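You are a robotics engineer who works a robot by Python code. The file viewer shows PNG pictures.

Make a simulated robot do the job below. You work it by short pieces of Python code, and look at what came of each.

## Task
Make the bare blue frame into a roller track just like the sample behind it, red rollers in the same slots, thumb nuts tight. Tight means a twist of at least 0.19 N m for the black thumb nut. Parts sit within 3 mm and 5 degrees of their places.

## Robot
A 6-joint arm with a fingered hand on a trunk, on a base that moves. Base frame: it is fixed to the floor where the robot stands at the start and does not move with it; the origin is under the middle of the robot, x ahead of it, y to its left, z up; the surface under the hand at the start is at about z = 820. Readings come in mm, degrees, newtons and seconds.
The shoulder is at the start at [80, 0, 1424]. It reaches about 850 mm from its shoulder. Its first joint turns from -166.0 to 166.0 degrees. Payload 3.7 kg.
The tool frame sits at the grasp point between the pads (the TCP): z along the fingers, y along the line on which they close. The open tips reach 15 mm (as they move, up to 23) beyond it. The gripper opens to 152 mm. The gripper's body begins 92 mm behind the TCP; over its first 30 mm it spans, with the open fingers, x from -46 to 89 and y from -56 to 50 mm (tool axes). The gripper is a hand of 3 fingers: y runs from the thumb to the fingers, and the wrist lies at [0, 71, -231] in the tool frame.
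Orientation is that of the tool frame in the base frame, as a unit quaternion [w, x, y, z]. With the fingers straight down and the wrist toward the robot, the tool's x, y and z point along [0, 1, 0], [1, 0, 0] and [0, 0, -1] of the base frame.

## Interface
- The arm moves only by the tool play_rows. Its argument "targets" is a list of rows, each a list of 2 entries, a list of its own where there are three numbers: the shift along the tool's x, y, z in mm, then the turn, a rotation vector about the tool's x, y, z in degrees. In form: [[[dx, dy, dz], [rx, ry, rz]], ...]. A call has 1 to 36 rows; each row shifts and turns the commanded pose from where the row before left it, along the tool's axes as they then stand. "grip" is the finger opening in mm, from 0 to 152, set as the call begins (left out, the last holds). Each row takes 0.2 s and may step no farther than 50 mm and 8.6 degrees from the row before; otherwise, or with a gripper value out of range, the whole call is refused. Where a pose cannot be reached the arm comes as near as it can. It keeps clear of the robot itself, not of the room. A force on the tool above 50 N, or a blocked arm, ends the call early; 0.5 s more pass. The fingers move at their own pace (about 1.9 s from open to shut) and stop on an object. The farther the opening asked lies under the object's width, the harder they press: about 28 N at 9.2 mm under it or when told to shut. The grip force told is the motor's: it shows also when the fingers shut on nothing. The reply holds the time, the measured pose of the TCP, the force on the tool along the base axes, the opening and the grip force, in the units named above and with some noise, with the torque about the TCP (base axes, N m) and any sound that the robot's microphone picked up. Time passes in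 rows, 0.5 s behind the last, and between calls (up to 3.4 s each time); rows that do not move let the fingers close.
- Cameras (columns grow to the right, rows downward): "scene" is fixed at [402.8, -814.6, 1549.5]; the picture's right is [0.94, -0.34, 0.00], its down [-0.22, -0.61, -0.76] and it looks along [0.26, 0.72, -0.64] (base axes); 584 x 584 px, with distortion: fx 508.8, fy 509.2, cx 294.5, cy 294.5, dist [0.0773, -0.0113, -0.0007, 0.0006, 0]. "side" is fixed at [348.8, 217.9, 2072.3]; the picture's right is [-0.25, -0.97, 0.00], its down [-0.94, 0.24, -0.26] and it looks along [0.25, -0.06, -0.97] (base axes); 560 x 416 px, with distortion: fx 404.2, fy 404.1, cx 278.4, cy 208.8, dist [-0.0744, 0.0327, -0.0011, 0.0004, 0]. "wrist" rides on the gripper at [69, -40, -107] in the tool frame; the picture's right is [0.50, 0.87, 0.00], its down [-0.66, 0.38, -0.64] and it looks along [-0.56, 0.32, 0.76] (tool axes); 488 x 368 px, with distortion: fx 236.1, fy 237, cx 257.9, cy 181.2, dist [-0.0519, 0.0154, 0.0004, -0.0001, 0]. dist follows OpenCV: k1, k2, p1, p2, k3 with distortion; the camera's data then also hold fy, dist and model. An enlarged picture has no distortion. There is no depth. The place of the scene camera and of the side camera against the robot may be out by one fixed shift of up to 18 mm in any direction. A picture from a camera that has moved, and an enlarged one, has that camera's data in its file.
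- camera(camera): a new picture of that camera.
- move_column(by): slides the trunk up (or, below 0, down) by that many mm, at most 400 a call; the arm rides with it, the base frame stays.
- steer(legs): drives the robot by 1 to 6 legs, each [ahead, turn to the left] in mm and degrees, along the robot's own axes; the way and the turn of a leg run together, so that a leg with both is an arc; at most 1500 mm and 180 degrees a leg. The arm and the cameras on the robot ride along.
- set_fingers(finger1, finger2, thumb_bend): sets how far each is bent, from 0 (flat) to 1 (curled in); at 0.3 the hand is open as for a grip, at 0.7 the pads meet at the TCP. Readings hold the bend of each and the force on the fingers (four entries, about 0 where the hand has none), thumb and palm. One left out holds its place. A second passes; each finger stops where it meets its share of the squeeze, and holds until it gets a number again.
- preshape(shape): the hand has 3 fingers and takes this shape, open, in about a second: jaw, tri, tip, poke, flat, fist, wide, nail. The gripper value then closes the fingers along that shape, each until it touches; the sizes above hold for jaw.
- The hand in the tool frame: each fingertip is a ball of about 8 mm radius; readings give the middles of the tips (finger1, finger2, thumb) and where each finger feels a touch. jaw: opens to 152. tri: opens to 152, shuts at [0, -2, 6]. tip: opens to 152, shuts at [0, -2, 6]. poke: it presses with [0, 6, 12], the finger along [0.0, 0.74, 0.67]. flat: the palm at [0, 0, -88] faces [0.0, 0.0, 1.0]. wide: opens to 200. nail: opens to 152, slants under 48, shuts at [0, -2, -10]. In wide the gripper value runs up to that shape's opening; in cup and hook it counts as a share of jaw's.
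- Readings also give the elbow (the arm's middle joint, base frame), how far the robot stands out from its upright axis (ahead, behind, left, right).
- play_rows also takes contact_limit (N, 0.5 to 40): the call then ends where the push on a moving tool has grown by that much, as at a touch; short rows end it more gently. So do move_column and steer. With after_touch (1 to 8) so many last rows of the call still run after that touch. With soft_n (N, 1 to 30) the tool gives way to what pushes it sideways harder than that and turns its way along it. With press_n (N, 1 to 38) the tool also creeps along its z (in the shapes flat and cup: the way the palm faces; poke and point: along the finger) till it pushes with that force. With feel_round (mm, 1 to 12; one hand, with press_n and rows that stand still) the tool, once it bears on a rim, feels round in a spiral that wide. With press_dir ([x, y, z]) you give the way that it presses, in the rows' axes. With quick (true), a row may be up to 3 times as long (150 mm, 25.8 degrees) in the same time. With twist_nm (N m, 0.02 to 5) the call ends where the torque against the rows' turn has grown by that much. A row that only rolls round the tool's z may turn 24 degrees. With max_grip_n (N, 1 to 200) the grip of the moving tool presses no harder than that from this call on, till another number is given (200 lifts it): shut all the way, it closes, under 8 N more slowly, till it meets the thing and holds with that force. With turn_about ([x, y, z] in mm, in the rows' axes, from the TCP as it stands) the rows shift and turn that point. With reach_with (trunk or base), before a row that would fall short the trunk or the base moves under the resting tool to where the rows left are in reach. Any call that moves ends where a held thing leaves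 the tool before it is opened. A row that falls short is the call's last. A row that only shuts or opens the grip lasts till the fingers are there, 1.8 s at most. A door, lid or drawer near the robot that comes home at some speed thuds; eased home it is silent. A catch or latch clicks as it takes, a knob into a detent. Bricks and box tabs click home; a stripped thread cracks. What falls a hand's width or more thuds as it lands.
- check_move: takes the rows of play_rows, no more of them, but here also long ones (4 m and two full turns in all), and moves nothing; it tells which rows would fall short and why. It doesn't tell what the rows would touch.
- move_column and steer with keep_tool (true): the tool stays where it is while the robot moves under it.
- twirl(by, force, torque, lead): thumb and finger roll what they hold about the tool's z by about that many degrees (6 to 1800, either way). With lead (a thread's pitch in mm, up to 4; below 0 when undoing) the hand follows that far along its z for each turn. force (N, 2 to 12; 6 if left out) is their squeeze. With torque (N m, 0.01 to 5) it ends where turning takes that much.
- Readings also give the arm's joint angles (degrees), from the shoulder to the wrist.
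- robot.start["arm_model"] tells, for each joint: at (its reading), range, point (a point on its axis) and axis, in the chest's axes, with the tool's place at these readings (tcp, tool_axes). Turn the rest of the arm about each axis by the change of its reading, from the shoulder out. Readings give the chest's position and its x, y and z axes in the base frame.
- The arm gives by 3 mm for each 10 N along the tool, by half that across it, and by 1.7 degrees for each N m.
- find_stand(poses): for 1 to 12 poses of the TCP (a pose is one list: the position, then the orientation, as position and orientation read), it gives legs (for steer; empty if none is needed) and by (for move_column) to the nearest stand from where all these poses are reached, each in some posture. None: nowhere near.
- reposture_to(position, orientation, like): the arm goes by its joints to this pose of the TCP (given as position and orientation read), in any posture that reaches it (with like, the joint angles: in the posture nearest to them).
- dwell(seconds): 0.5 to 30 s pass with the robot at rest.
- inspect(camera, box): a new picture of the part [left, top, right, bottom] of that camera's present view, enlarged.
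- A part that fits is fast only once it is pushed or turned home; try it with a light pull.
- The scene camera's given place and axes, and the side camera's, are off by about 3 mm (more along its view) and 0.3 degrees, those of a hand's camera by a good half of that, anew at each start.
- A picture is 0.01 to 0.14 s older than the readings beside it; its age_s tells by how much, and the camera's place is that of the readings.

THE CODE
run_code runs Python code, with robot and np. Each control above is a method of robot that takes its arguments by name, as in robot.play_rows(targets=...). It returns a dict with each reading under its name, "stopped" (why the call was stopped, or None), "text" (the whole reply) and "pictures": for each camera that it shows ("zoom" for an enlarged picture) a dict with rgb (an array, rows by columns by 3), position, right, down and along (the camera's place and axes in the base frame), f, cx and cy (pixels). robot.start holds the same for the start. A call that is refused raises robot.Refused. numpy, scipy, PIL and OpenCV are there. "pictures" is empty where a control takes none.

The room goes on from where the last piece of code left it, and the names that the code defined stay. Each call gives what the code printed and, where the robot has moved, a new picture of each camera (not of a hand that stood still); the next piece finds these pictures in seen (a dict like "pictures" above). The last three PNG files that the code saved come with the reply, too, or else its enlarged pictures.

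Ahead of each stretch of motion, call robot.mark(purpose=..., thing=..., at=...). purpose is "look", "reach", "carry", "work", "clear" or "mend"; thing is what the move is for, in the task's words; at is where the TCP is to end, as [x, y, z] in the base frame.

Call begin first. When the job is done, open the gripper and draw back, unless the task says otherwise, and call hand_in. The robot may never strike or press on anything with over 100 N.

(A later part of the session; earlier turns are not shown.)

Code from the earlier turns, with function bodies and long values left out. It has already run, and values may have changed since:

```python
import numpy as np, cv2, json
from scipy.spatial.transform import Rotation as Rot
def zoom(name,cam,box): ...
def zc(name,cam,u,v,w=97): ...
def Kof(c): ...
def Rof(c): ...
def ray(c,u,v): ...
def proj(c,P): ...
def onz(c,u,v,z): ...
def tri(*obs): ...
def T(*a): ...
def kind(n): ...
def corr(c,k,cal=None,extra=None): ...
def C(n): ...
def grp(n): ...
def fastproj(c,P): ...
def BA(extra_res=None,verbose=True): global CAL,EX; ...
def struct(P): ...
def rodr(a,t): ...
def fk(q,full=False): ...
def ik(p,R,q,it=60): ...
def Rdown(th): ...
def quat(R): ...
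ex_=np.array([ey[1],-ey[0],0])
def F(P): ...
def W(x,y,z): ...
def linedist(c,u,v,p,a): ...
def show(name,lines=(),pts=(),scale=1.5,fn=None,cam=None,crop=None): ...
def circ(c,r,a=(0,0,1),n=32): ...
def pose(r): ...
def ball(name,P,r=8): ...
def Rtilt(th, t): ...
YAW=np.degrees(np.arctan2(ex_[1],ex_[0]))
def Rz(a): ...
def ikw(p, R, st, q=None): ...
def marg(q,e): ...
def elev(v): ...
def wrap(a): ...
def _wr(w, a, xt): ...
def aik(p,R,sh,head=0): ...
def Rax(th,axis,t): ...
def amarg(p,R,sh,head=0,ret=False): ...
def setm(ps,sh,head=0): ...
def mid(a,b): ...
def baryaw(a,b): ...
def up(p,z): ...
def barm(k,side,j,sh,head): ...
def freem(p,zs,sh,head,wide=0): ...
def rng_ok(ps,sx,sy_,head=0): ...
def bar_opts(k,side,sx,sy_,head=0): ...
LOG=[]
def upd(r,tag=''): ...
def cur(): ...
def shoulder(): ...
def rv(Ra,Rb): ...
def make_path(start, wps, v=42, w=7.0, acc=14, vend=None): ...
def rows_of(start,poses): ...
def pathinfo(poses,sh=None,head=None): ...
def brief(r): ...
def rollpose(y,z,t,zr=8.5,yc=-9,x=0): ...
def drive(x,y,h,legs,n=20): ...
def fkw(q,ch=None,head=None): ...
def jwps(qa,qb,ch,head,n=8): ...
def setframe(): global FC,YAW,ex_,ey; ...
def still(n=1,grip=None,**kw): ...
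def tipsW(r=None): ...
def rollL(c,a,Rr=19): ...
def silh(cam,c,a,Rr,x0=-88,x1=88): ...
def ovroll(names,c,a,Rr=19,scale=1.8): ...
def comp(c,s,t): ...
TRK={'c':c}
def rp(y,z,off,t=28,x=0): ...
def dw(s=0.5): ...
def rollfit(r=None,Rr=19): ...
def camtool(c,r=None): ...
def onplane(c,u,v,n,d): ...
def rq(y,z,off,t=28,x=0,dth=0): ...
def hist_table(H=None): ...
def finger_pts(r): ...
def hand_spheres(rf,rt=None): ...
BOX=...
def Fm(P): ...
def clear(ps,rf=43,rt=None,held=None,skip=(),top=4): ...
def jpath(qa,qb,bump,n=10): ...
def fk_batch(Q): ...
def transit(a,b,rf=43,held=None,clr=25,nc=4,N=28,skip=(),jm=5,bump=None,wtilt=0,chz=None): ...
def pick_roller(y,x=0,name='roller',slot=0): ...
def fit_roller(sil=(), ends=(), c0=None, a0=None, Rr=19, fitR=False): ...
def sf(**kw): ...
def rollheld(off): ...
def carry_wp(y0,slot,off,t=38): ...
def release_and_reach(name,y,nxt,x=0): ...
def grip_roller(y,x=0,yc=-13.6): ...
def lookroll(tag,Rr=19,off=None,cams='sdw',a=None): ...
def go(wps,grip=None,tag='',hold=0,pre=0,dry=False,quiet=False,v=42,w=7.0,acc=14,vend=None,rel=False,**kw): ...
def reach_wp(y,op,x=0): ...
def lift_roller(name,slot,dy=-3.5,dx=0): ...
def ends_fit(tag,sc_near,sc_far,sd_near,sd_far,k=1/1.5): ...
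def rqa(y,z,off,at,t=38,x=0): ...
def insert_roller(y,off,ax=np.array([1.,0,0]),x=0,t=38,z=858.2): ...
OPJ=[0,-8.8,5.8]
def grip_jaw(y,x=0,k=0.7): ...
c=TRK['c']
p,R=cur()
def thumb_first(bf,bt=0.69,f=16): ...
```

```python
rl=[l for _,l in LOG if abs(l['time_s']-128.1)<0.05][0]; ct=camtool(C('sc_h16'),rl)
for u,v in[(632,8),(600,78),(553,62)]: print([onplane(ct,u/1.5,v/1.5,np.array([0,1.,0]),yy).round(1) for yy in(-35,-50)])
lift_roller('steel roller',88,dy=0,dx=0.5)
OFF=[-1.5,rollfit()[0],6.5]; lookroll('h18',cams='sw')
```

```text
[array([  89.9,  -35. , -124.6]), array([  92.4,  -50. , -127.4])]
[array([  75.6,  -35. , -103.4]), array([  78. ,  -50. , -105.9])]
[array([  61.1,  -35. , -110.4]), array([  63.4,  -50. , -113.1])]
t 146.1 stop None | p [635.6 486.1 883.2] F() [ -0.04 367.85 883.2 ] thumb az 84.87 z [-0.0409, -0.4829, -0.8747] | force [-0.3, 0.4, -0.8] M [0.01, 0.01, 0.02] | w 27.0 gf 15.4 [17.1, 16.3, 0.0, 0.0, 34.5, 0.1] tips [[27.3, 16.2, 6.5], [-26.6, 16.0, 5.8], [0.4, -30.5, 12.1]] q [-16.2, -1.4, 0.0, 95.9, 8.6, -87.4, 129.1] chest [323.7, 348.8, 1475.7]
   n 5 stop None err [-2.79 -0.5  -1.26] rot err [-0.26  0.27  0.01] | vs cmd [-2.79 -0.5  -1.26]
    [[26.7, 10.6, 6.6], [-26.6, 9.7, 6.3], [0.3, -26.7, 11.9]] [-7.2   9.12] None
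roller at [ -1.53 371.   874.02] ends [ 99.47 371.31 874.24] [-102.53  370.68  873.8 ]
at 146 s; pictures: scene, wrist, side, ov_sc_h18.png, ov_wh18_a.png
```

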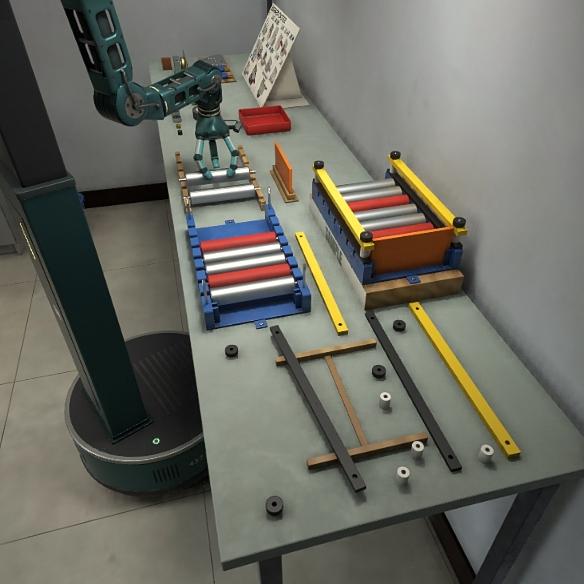

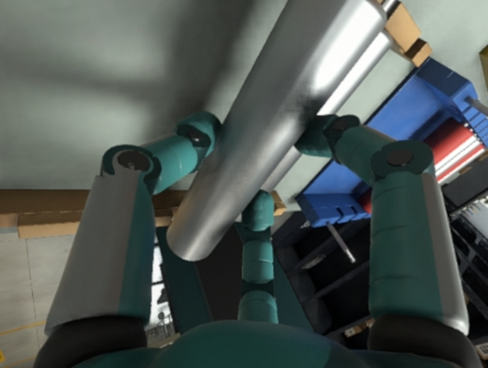

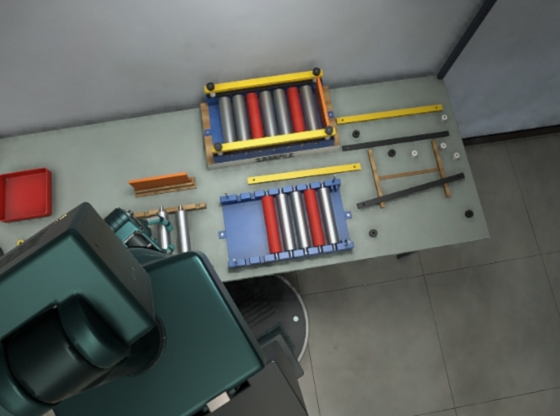

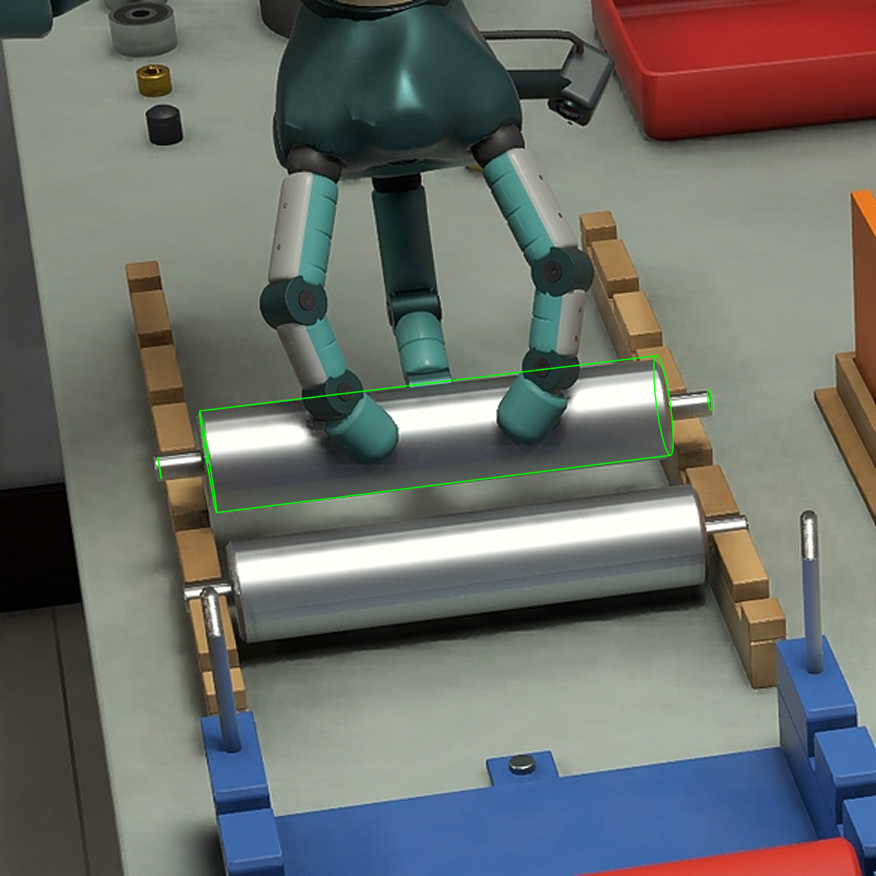

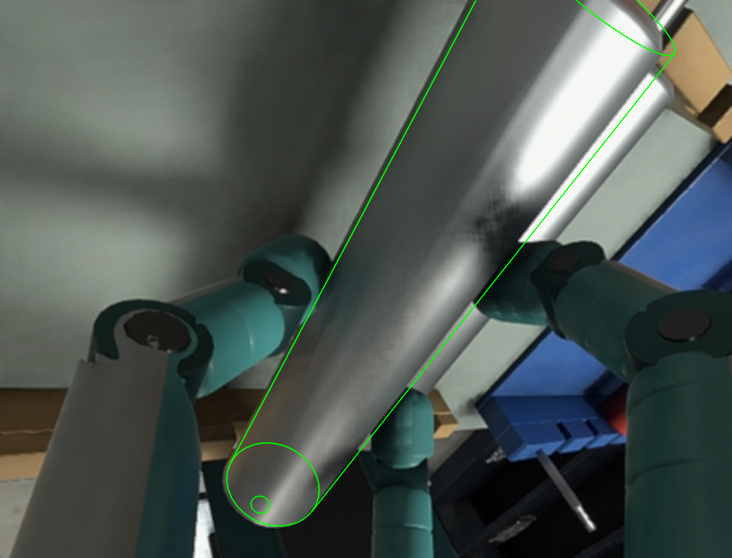

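```python
OFF=[-1.3,-7.9,7.2]
TRK['c']=(cur()[0]+[0,0.5,0.8],TRK['c'][1])
wp=[rq(367,925,OFF,29)+(30,),rq(225,951,OFF,32)+(40,),rq(130,951,OFF,35)+(25,),rq(88,930,OFF,37)+(20,),rq(88,884,OFF,37)]
ps=make_path(TRK['c'],wp,v=36,acc=10); print(pathinfo(ps),clear(ps+[rq(88,857,OFF,37)],31,31,rollheld(OFF),skip=('rack','wallN','wallF')))
r=go(wp,v=36,acc=10,hold=1); print(r.get('touch'),rollfit())
lookroll('h19',cams='sd')
```

```text
n=14 margin 4.6 at row 8 q=[  25.  -11.    0.  121.    6. -110.   90.] maxstep 8 [('studC', (11.0, 14, 37)), ('table', (14.1, 14, 35)), ('studD', (14.4, 8, 46)), ('plate', (74.3, 2, 49))]
t 149.3 stop None | p [613.4 201.  893.9] F() [  3.88  81.92 893.9 ] thumb az 85.15 z [-0.0562, -0.5975, -0.7999] | force [0.6, 0.2, -1.9] M [0.0, 0.0, 0.02] | w 26.8 gf 16.1 [17.2, 16.4, 0.0, 0.0, 34.9, 0.0] tips [[25.6, 14.7, 5.8], [-25.7, 14.7, 5.4], [0.4, -32.0, 11.8]] q [39.7, -9.9, 0.0, 104.9, 2.9, -96.2, 73.4] chest [323.8, 348.4, 1475.7]
   n 15 stop None err [ 2.2  -4.33 -0.6 ] rot err [0.14 0.24 0.2 ] | vs cmd [ 2.2  -4.33 -0.6 ]
[[25.7, 9.9, 7.5], [-25.4, 10.3, 6.3], [-0.9, -27.0, 11.8]] [-8.65  8.7 ]
roller at [  2.53  83.91 883.41] ends [103.53  84.27 882.96] [-98.47  83.55 883.85]
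at 149 s; pictures: scene, wrist, side, ov_sc_h19.png, ov_sd_h19.png
```

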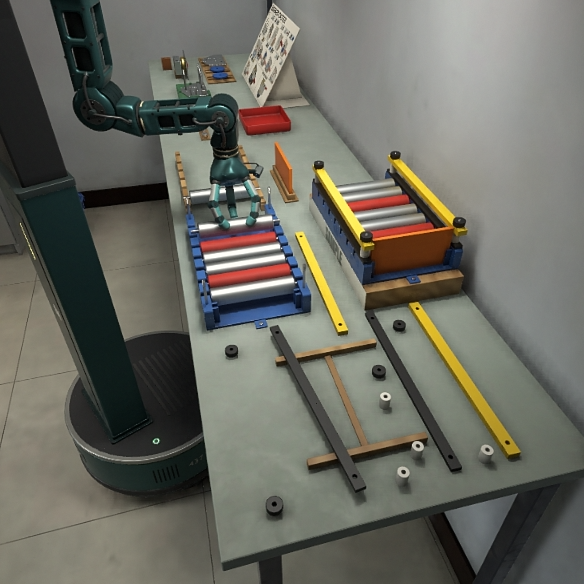

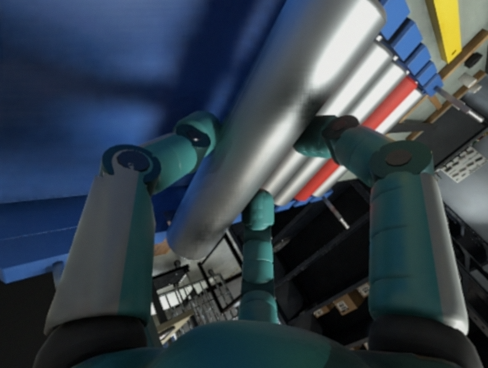

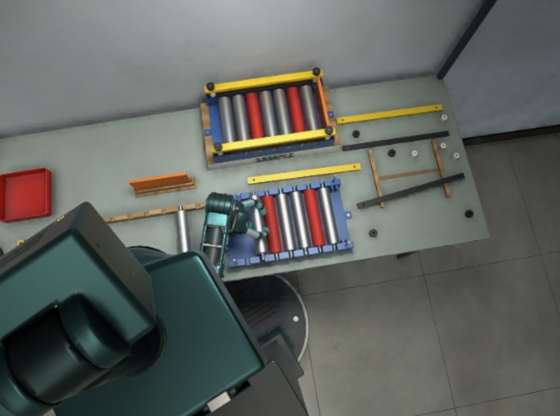

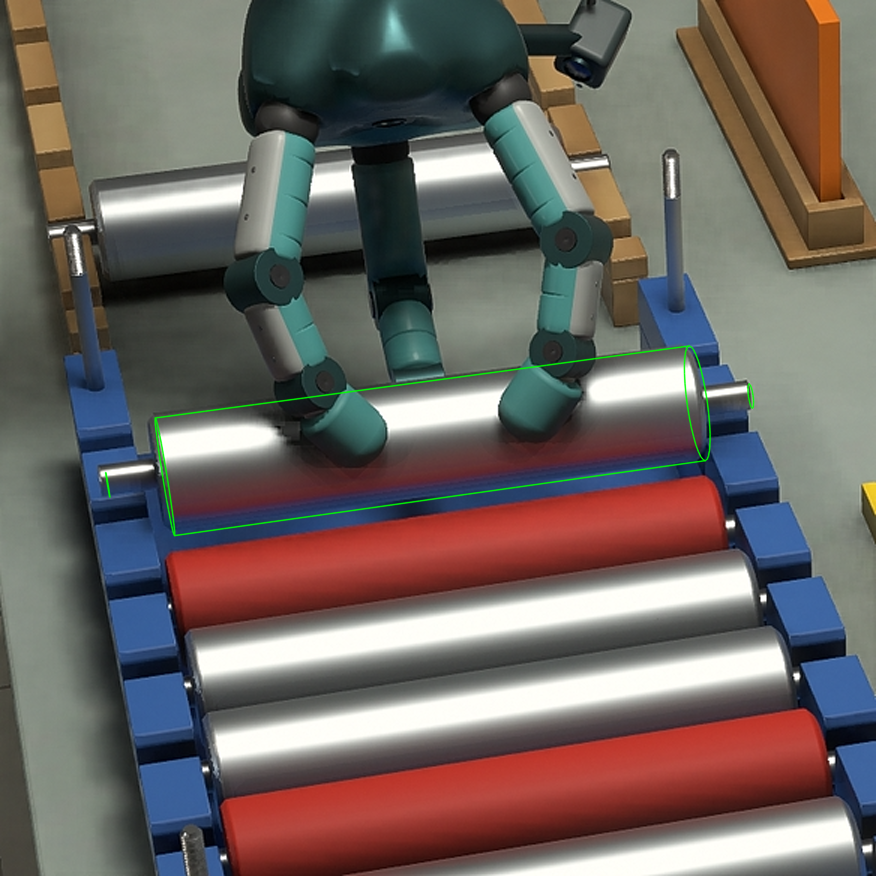

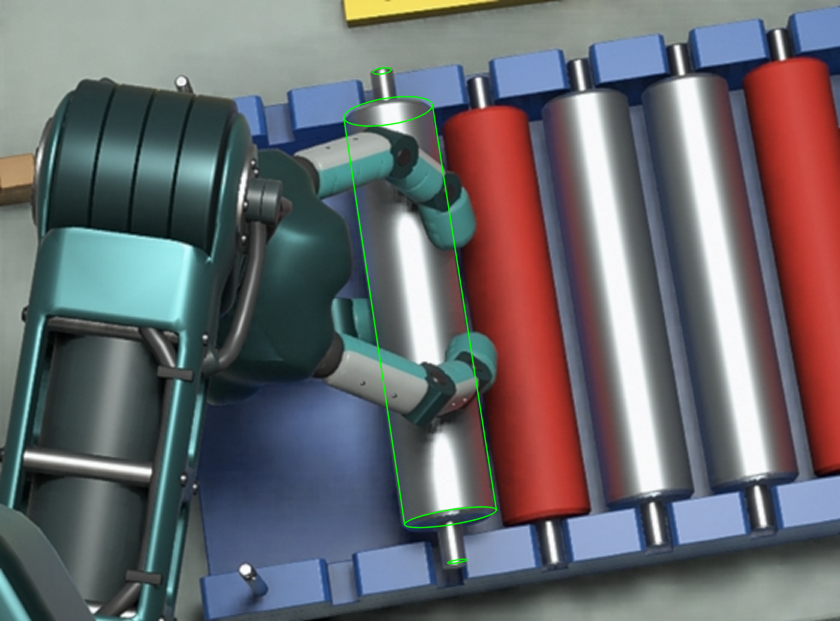

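```python
OFF,AX=ends_fit('h19',(101,480),(749,395),(455,564),(382,72)); print(OFF,AX)
r=go([rqa(88.5,881,OFF,AX,37,0.3)+(2,),rqa(88.3,859,OFF,AX,37,0.3)],v=6,contact_limit=6,rel=True,hold=1); p,R=cur(); print(F(p+R@OFF)); lookroll('h20',cams='d',a=AX)
```

```text
near [-105.34   84.36  885.21] [0.11, 0.11] far [108.2   84.05 883.18] [0.25, 0.25]
[-2.4  -7.67  6.39] [1.   0.   0.01]
t 150.8 stop None | p [612.5 206.1 868.3] F() [  2.52  86.91 868.3 ] thumb az 84.92 z [-0.0469, -0.6015, -0.7975] | force [-1.4, -2.4, -0.8] M [-0.04, 0.02, -0.01] | w 26.5 gf 15.6 [18.3, 17.6, 0.0, 0.1, 35.0, 0.0] tips [[25.6, 14.7, 5.8], [-25.7, 14.7, 5.4], [0.4, -32.0, 11.8]] q [38.8, -10.4, 0.0, 99.7, 2.8, -89.9, 74.0] chest [322.7, 349.1, 1475.7]
   n 6 stop None err [-0.06  0.89 -0.43] rot err [-0.11  0.    0.1 ] | vs cmd [ 2.14 -3.44 -1.04]
[  0.16  89.16 858.56]
roller at [  0.16  89.16 858.56] ends [101.16  89.33 858.58] [-100.84   88.98  858.54]
at 151 s; pictures: scene, wrist, side, ov_sd_h20.png
```

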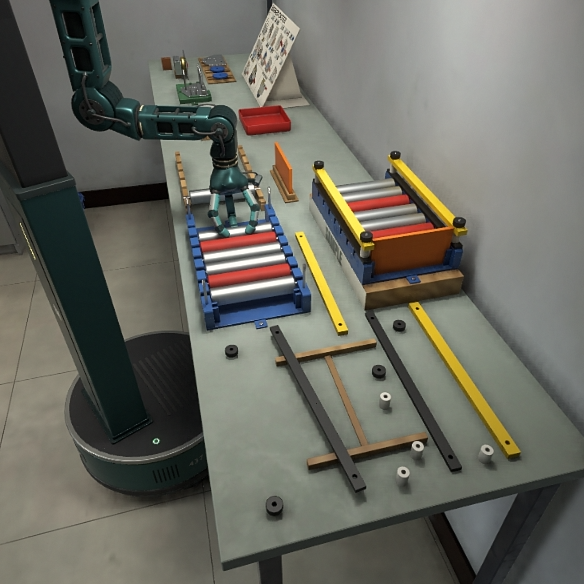

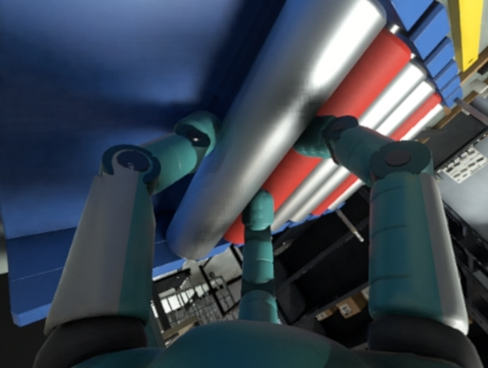

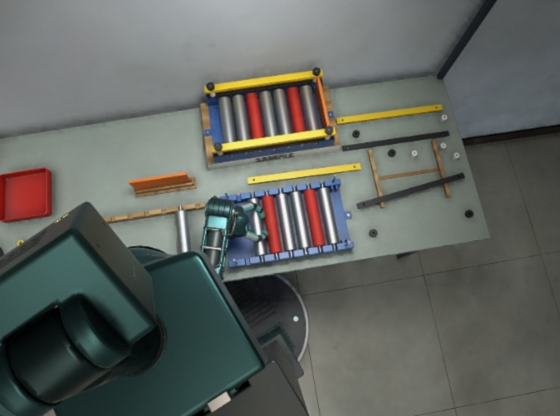

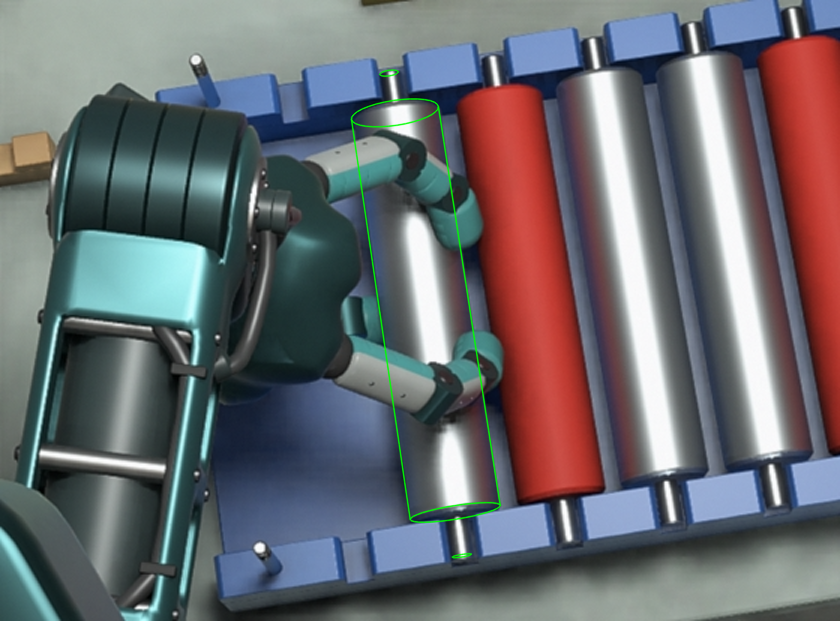

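```python
TRK['c']=(TRK['c'][0]+[1.5,-2,-0.5],TRK['c'][1])
OPJ=[0,-10.3,5.8]
g,wp=reach_wp(319.0,OPJ); ps=make_path(TRK['c'],wp); BOX['rack']=([-110,300,820],[110,338,867]); print(pathinfo(ps),clear(ps[:-3],42,skip=('table',)))
robot.mark(purpose='reach',thing='last steel roller',at=g[0].round().tolist())
r=go(wp,grip=66,pre=1,hold=1); zoom('w9_a','wrist',[100,0,420,241]); ovroll(['w9_a'],W(0,319,847),ex_,19,scale=1.5)
```

```text
n=10 margin 13.0 at row 3 q=[  19.  -12.    0.  114.    6. -102.   95.] maxstep 9 [('studC', (21.3, 0, 37)), ('rack', (27.0, 5, 35)), ('wallF', (43.9, 0, 7)), ('studD', (44.5, 3, 19))]
t 154.0 stop None | p [632.3 444.6 878.2] F() [  0.46 326.22 878.2 ] thumb az 85.38 z [-0.0471, -0.4827, -0.8745] | force [0.8, 0.1, 0.3] M [-0.01, -0.01, -0.01] | w 66.7 gf 0.0 [0.1, 0.1, 0.0, 0.0, 0.2, 0.0] tips [[35.5, 21.3, 6.7], [-36.7, 21.0, 6.2], [-0.4, -41.1, 6.1]] q [-9.2, -5.3, 0.0, 98.9, 9.5, -88.2, 122.1] chest [322.3, 349.1, 1475.7]
   n 12 stop None err [0.62 1.74 0.14] rot err [0.03 0.4  0.4 ] | vs cmd [0.62 1.74 0.14]
at 154 s; pictures: scene, wrist, side, ov_w9_a.png
```

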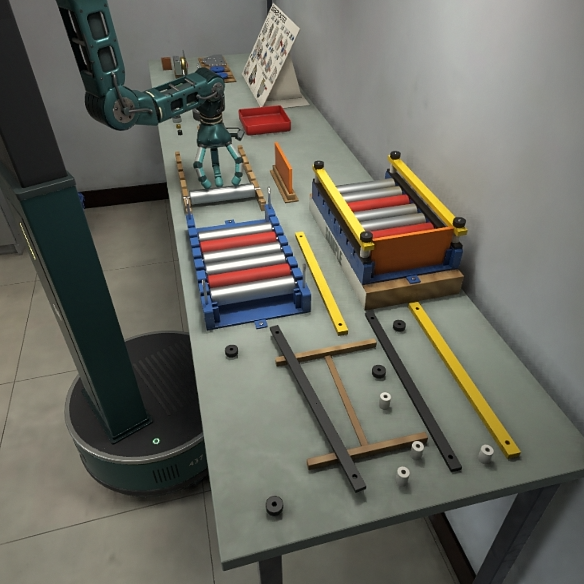

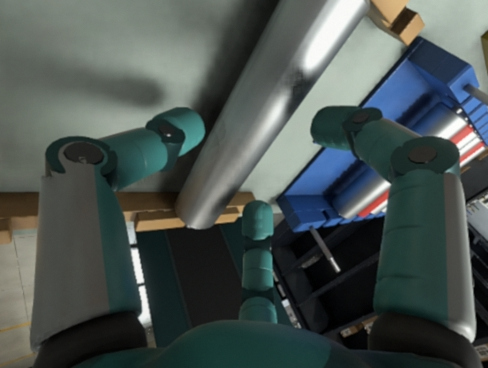

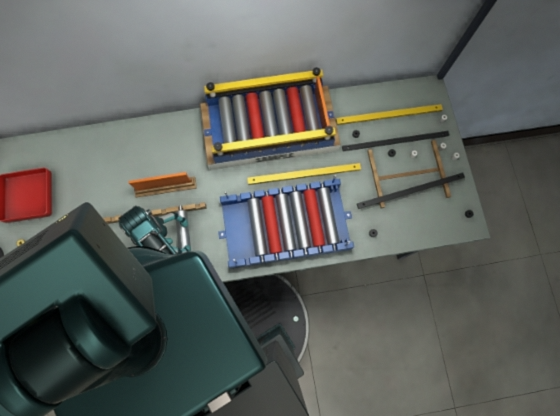

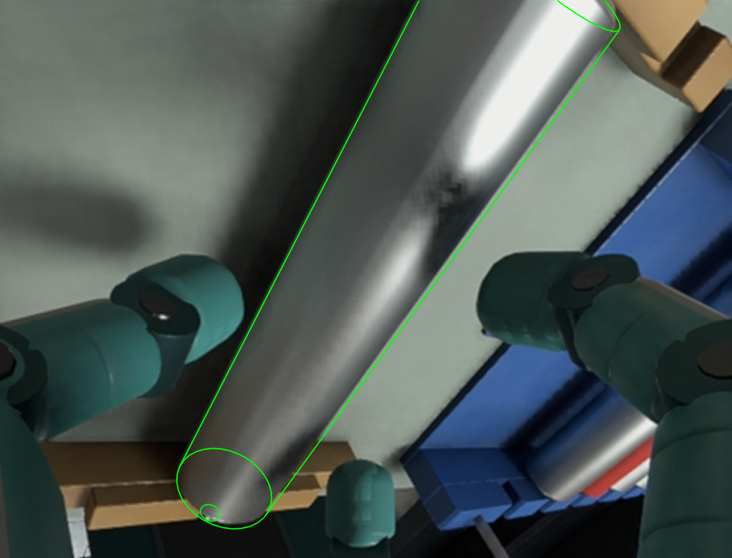

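```python
g=rq(319,847,OPJ,29,-0.5)
r=go([g],v=8,contact_limit=5,rel=0.6,hold=1); p,R=cur(); it=R.T@(W(0,319,847)-p); print(it)
if it[2]<8.5 and abs(it[1]+10.3)<2.2:
    r=thumb_first(0.577,f=14)
    t=np.array(r['fingertips'])
    if r['finger_force']>12 and abs(t[0,2]-t[1,2])<3 and abs(t[0,0]+t[1,0])<4:
        lift_roller('last steel roller',132,dy=0,dx=0)
        OFF=[it[0],rollfit()[0]-0.7,7]; lookroll('h21',cams='sw')
```

```text
t 155.4 stop None | p [629.2 430.2 857.2] F() [ -1.31 311.6  857.2 ] thumb az 84.78 z [-0.0515, -0.4822, -0.8745] | force [0.2, 0.4, 0.3] M [-0.01, -0.01, 0.02] | w 66.7 gf 0.1 [0.0, 0.0, 0.1, 0.1, 0.0, 0.0] tips [[35.5, 21.3, 6.7], [-36.7, 21.0, 6.2], [-0.4, -41.1, 6.1]] q [-6.6, -6.2, 0.0, 95.1, 9.8, -83.8, 119.2] chest [322.7, 349.6, 1475.7]
   n 5 stop None err [-0.92 -1.12  0.13] rot err [ 0.03  0.37 -0.19] | vs cmd [-0.55 -0.08  0.22]
[  1.35 -11.42   5.32]
t 156.6 stop None | p [630.4 432.  857.2] F() [ -0.28 313.5  857.2 ] thumb az 84.75 z [-0.0495, -0.4806, -0.8755] | force [0.5, 2.2, 2.8] M [0.05, -0.03, -0.01] | w 42.9 gf 6.8 [3.5, 3.2, 0.0, 0.0, 6.4, 0.0] tips [[28.9, 16.4, 7.5], [-29.0, 17.7, 6.8], [-0.2, -32.3, 12.6]] q [-6.7, -6.2, 0.0, 95.3, 9.8, -83.9, 119.3] chest [323.7, 350.1, 1476.4]
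   touch [[29.0, 11.1, 7.7], [-29.3, 10.4, 8.7], [-0.2, -27.9, 11.7]] bend [0.56, 0.56, 0.64]
t 158.8 stop None | p [628.8 430.2 857.3] F() [ -1.71 311.56 857.3 ] thumb az 84.65 z [-0.052, -0.4822, -0.8745] | force [0.6, 1.2, 0.6] M [0.0, -0.03, -0.05] | w 30.0 gf 14.1 [14.8, 14.3, 0.0, 0.0, 29.5, 0.0] tips [[25.9, 15.2, 6.7], [-26.0, 15.3, 5.7], [-0.1, -32.7, 11.2]] q [-6.6, -6.3, 0.0, 95.3, 9.8, -83.8, 119.2] chest [323.9, 349.7, 1476.3]
    [[25.6, 10.0, 6.2], [-26.0, 9.7, 7.1], [-0.4, -28.3, 9.0]]
t 159.9 stop None | p [630.4 430.  884. ] F() [ -0.1  311.51 884.  ] thumb az 84.78 z [-0.0515, -0.4822, -0.8745] | force [0.2, 0.1, -3.1] M [-0.02, -0.02, 0.01] | w 29.8 gf 13.8 [14.6, 14.3, 0.0, 0.0, 29.9, 0.1] tips [[24.9, 13.8, 5.8], [-25.5, 15.0, 6.1], [0.5, -33.1, 11.1]] q [-6.4, -6.6, 0.0, 101.6, 9.8, -89.8, 119.9] chest [324.0, 349.7, 1476.3]
   n 5 stop None err [ 0.65 -0.28  0.02] rot err [0.04 0.62 0.05] | vs cmd [ 0.65 -0.28  0.02]
    [[24.8, 8.7, 8.0], [-25.6, 9.4, 7.0], [0.2, -28.0, 9.5]] [-9.35  8.52] None
roller at [  1.2 316.9 873. ] ends [102.2  316.57 872.34] [-99.8  317.23 873.65]
at 160 s; pictures: scene, wrist, side, ov_sc_h21.png, ov_wh21_a.png
```

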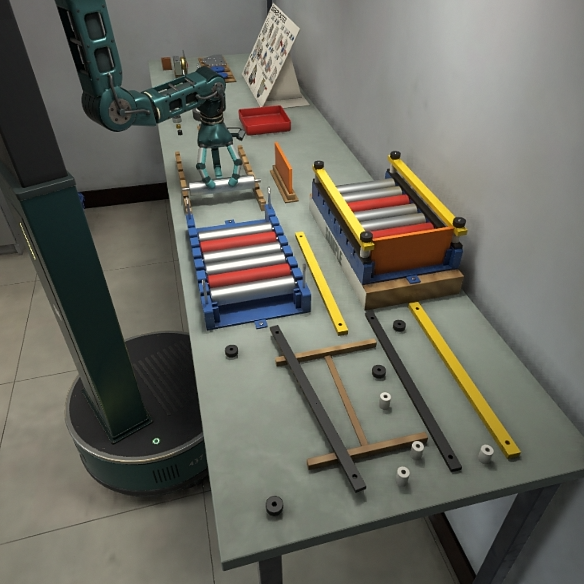

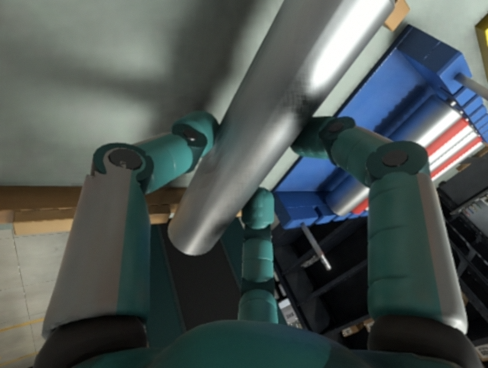

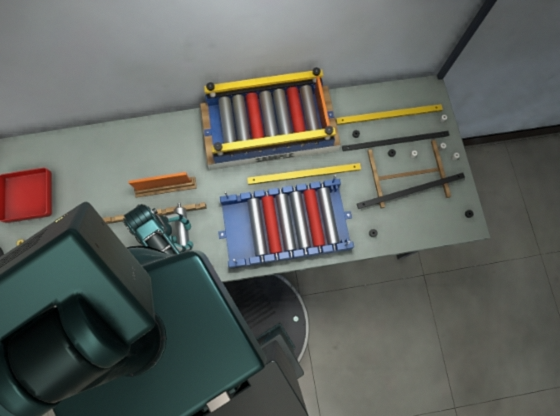

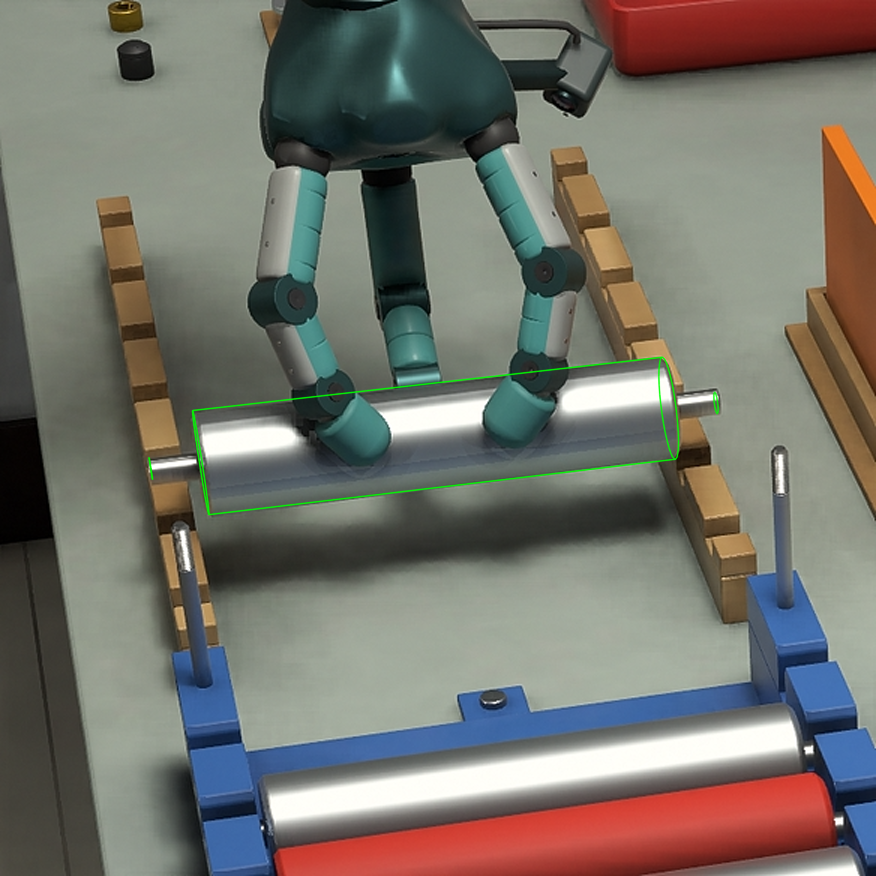

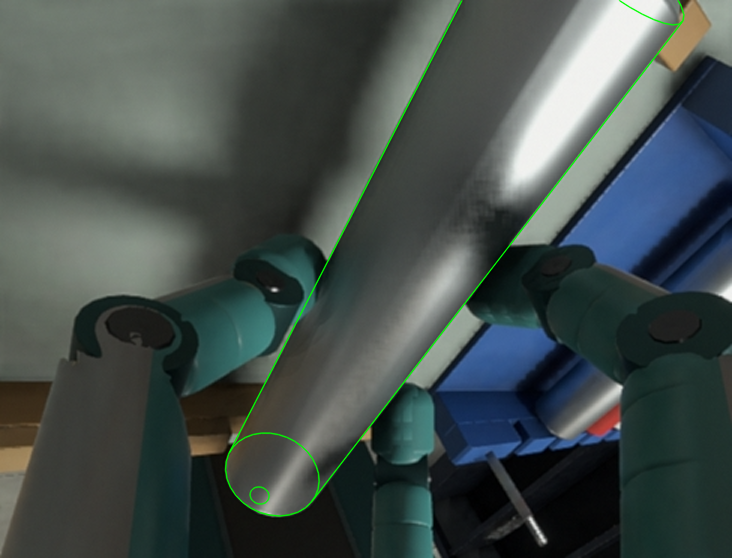

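```python
OFF=[1.3,-9.9,7.0]
wp=[rq(313,935,OFF,29)+(30,),rq(235,952,OFF,32)+(30,),rq(130,952,OFF,36)+(16,22),rq(132,884,OFF,37)]
ps=make_path(TRK['c'],wp,v=34,acc=10); print(pathinfo(ps),clear(ps+[rq(132,857,OFF,37)],30,33,rollheld(OFF),skip=('rack','wallN','wallF')))
r=go(wp,v=34,acc=10,hold=1); print(r.get('touch'),rollfit())
lookroll('h22',cams='sd')
```

```text
n=14 margin 4.5 at row 9 q=[  28.  -12.    0.  122.    5. -110.   87.] maxstep 6 [('table', (13.9, 14, 35)), ('studC', (15.0, 8, 49)), ('studD', (15.0, 8, 46)), ('plate', (73.5, 0, 49))]
t 163.0 stop None | p [612.9 246.5 897.3] F() [ -0.77 127.18 897.3 ] thumb az 85.19 z [-0.0645, -0.599, -0.7981] | force [-0.7, -0.2, -1.1] M [0.01, 0.01, 0.01] | w 29.7 gf 13.5 [14.6, 14.3, 0.1, 0.0, 30.3, 0.0] tips [[23.6, 14.0, 6.1], [-25.1, 13.8, 6.3], [0.5, -33.1, 11.1]] q [28.9, -11.9, 0.0, 107.2, 2.9, -96.2, 84.3] chest [323.2, 348.1, 1476.2]
   n 15 stop None err [ 0.43 -1.17  1.75] rot err [ 0.01  0.65 -0.06] | vs cmd [ 0.43 -1.17  1.75]
[[24.5, 9.0, 6.8], [-24.7, 9.5, 7.3], [0.1, -29.0, 10.1]] [-9.6   8.65]
roller at [  0.4  130.86 885.73] ends [101.4  130.77 884.6 ] [-100.59  130.96  886.87]
at 163 s; pictures: scene, wrist, side, ov_sc_h22.png, ov_sd_h22.png
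```

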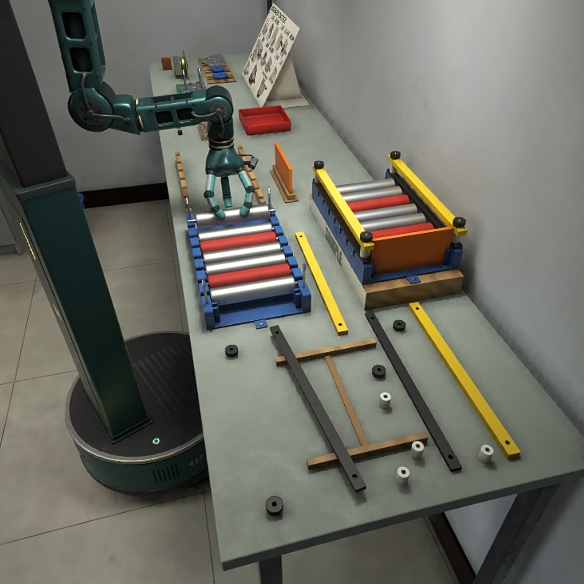

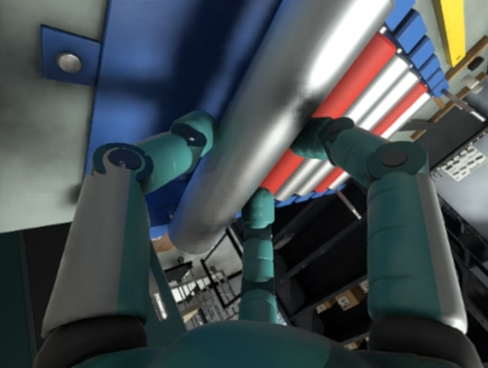

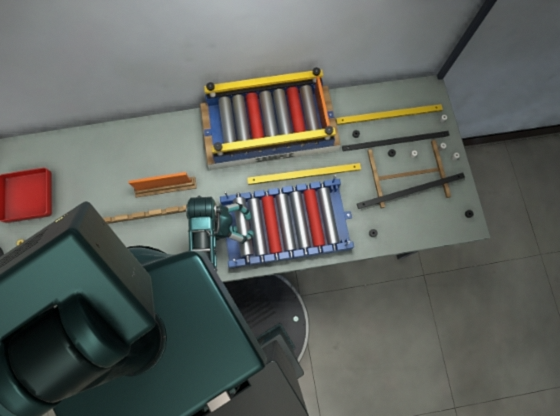

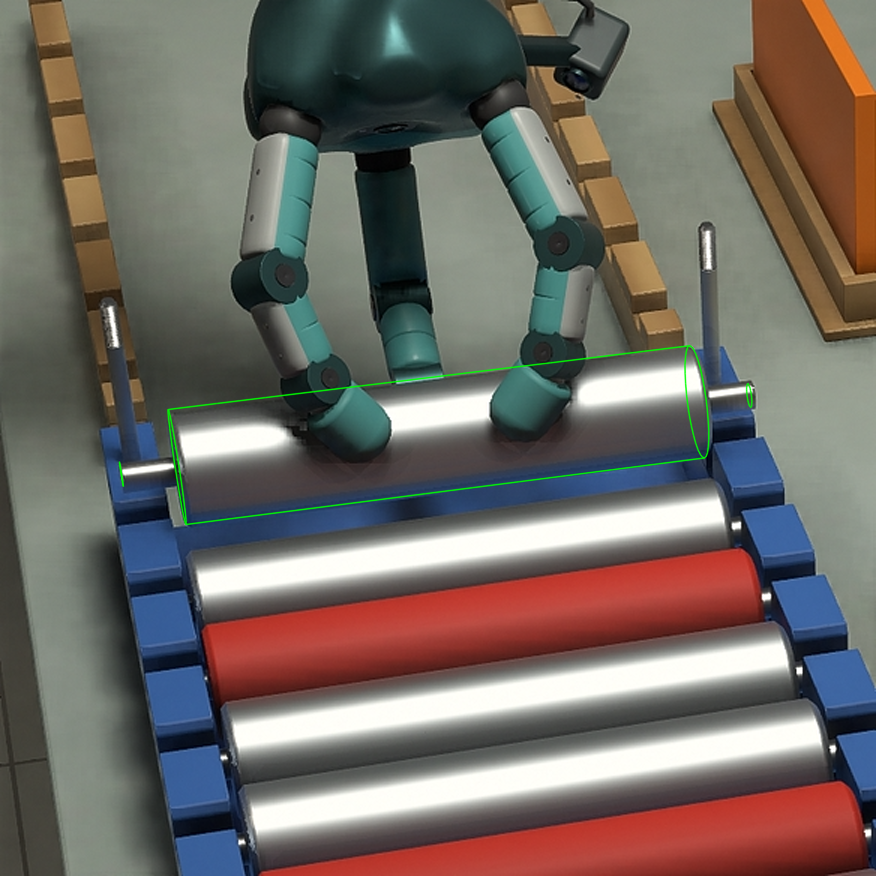

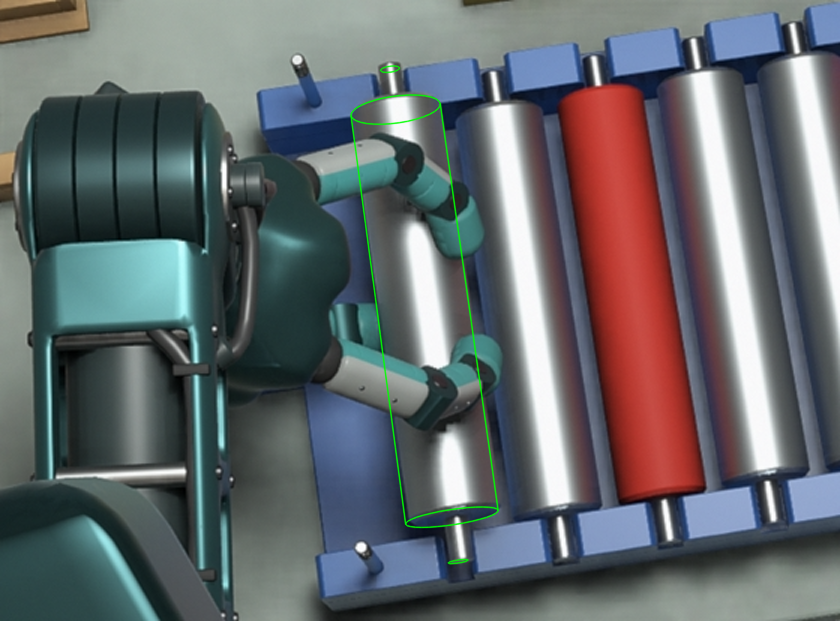

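```python
OFF=[1.9,-9.9,7.0]; AX=np.array([1.,0,0])
r=go([rqa(132,880,OFF,AX,37,0)+(2,),rqa(132,859,OFF,AX,37,0)],v=6,contact_limit=6,rel=True,hold=1); p,R=cur(); print(F(p+R@OFF)); lookroll('h23',cams='d',a=AX)
zc('sd_s3','side',325,105,93); zc('sc_s4','scene',415,255,110)
```

```text
t 164.5 stop None | p [611.6 250.1 869.9] F() [ -2.39 130.65 869.9 ] thumb az 84.78 z [-0.0539, -0.6026, -0.7962] | force [-0.4, -0.1, -2.0] M [-0.04, 0.01, -0.05] | w 29.8 gf 14.1 [14.7, 14.8, 0.0, 0.0, 30.3, 0.0] tips [[23.6, 14.0, 6.1], [-24.8, 14.9, 5.8], [0.5, -33.1, 11.1]] q [28.2, -12.4, 0.0, 101.6, 2.8, -89.3, 84.7] chest [323.1, 348.1, 1476.2]
   n 6 stop None err [-0.28  2.37 -0.65] rot err [-0.23 -0.03  0.06] | vs cmd [0.15 1.2  1.1 ]
[ -0.49 134.3  858.34]
roller at [ -0.49 134.3  858.34] ends [100.51 134.4  858.43] [-101.49  134.19  858.25]
at 164 s; pictures: scene, wrist, side, ov_sd_h23.png
```

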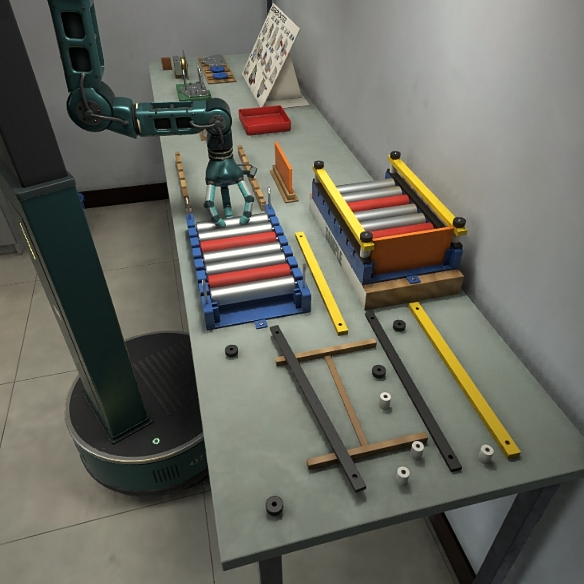

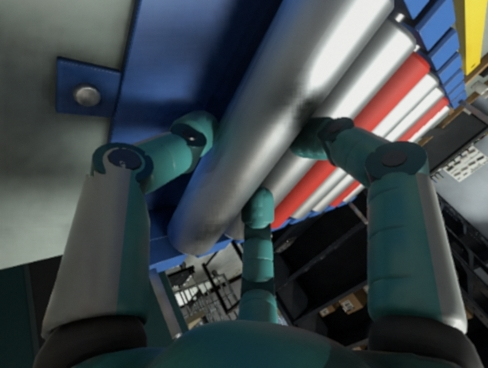

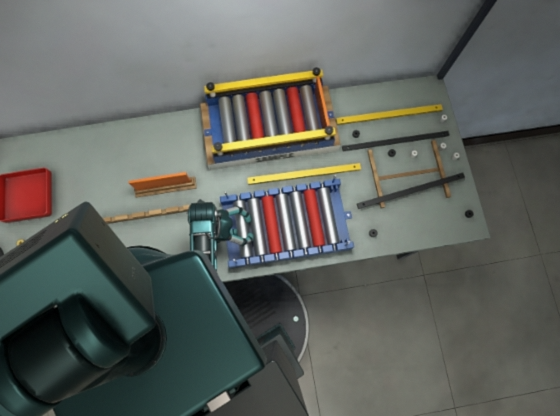

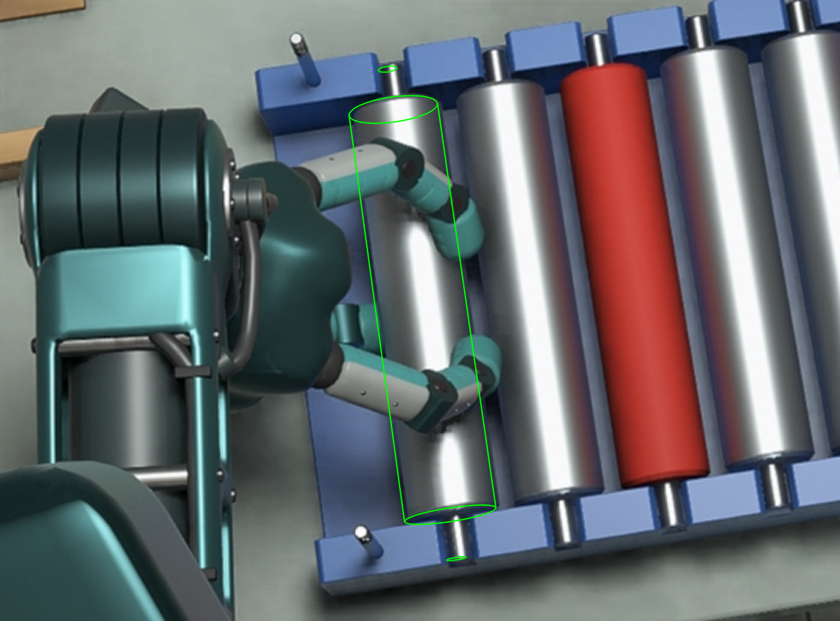

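```python
sh,hd=shoulder()
def Rplate(th,b): return Rdown(th)@Rot.from_rotvec([0,np.radians(b),0]).as_matrix()
for b in(-30,-20,-10,0,10,20,30):
    out=[]
    for P,th in[(W(185,364.7,904),YAW),(W(185,364.7,945),YAW),(W(0,-167,904),YAW-90),(W(0,-167,975),YAW-90),(W(0,-167,904),YAW+90),(W(0,-167,975),YAW+90)]:
        m,q=amarg(P,Rplate(th,b),sh,hd,True); out.append((round(m),None if q is None else round(q[6])))
    print(b,out)
L=[]
for s in(1,-1):
    for y0,y1 in((-162.3,-158.3),(-175.7,-171.7)):
        L.append([W(92*s,y0,865.5),W(81*s,y0,865.5),W(81*s,y1,865.5),W(92*s,y1,865.5)]); L.append([W(81*s,y1,865.5),W(81*s,y1,826.5)])
show('sc_f2',L,scale=4,crop=(250,240,400,440)); show('sd_f2',L,scale=5,crop=(280,140,400,240)); show('sd_f1',L,scale=5,crop=(340,205,460,305))
```

```text
-30 [(-5, -177), (0, -172), (15, -157), (20, -152), (-50, None), (-50, None)]
-20 [(4, -168), (6, -166), (21, -148), (22, -149), (-50, None), (-50, None)]
-10 [(12, -160), (11, -161), (23, -143), (23, -147), (-50, None), (0, 34)]
0 [(17, -155), (15, -157), (24, -139), (24, -146), (-50, None), (-7, 31)]
10 [(22, -150), (17, -155), (27, -136), (27, -145), (-50, None), (-9, 26)]
20 [(24, -146), (20, -152), (17, -132), (28, -144), (-50, None), (-8, 20)]
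30 [(22, -141), (23, -149), (2, -123), (22, -141), (-50, None), (-7, 13)]
at 164 s; pictures: ov_sc_f2.png, ov_sd_f2.png, ov_sd_f1.png
```

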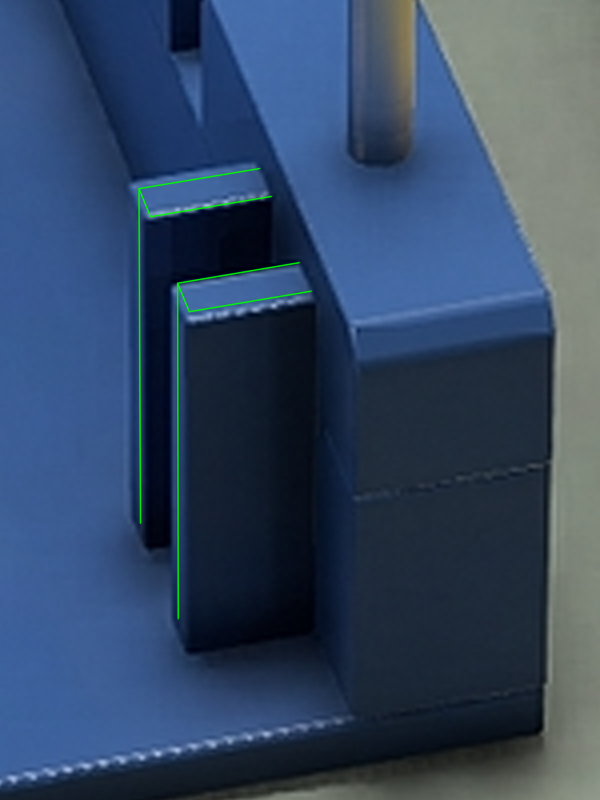

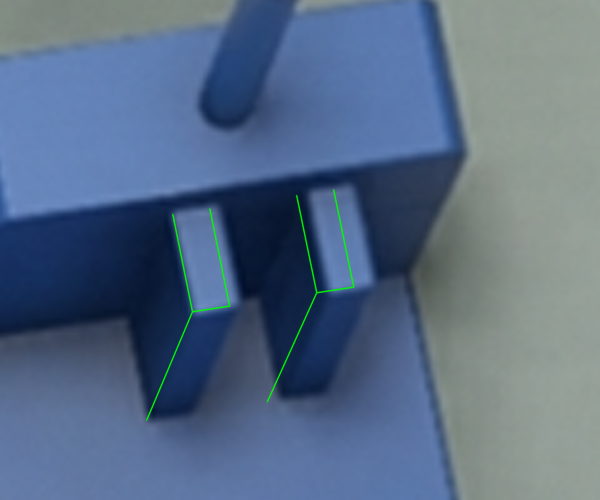

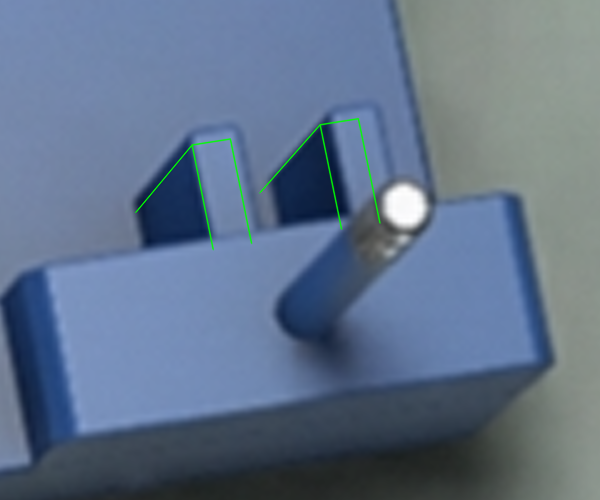

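```python
BOX['rack']=([-110,240,820],[110,610,855]); BOX['rollers']=([-92,-152,820],[92,152,877])
PC=W(185.15,364.7,916.05)
def plate_pose(P,th,off): 
    R=Rdown(th); return np.array(P)-R@np.array(off),R
OPP=[0,-4.5,-12]
gp=plate_pose(PC,YAW,OPP); c=TRK['c']
w0=(c[0]+c[1]@[0,-1,-22],c[1]); w1=(w0[0]-c[1][:,2]*15+[0,0,22],c[1]); w9=(gp[0]+[0,0,52],gp[1])
mid_=transit(w1,w9,rf=41,bump=[0,-10,0,20,0,-15,0],clr=30,nc=5,N=34)
wp=[w0+(10,),w1+(20,)]+mid_+[w9+(20,),(gp[0]+[0,0,32],gp[1])]
ps=make_path(c,wp,w=8.4,v=46,acc=18); print(pathinfo(ps),clear(ps[2:],41)); print([F(p).round().tolist() for p,R in ps]); print([round(np.degrees(np.arccos(-R[2,2]))) for p,R in ps])
print(max(np.linalg.norm(a[1]) for a in rows_of(c,ps)))
```

```text
n=35 margin 5.5 at row 9 q=[   9.  -15.    0.  116.  -14. -109.   35.] maxstep 9 [('plate', (16.1, 32, 11)), ('rollers', (28.3, 0, 35)), ('studC', (29.4, 10, 23)), ('rack', (44.4, 0, 30))]
[[-3.0, 140.0, 881.0], [-3.0, 151.0, 913.0], [2.0, 157.0, 923.0], [6.0, 162.0, 925.0], [12.0, 166.0, 928.0], [17.0, 170.0, 931.0], [23.0, 174.0, 933.0], [29.0, 178.0, 936.0], [35.0, 183.0, 938.0], [41.0, 188.0, 940.0], [48.0, 193.0, 941.0], [55.0, 198.0, 943.0], [62.0, 204.0, 945.0], [68.0, 210.0, 947.0], [75.0, 217.0, 948.0], [81.0, 223.0, 949.0], [87.0, 230.0, 951.0], [93.0, 237.0, 952.0], [99.0, 245.0, 953.0], [105.0, 253.0, 954.0], [111.0, 261.0, 956.0], [117.0, 269.0, 957.0], [123.0, 276.0, 958.0], [129.0, 284.0, 960.0], [135.0, 292.0, 960.0], [141.0, 300.0, 961.0], [146.0, 308.0, 961.0], [151.0, 317.0, 961.0], [157.0, 325.0, 961.0], [162.0, 334.0, 960.0], [167.0, 342.0, 959.0], [172.0, 351.0, 958.0], [177.0, 359.0, 957.0], [181.0, 365.0, 950.0], [181.0, 365.0, 936.0]]
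[37, 37, 38, 40, 41, 42, 42, 43, 43, 43, 43, 43, 43, 43, 42, 41, 40, 38, 37, 35, 33, 31, 29, 27, 24, 22, 19, 16, 14, 11, 8, 5, 2, 0, 0]
8.37167931898971
at 164 s; pictures: none, as the robot has not moved
```

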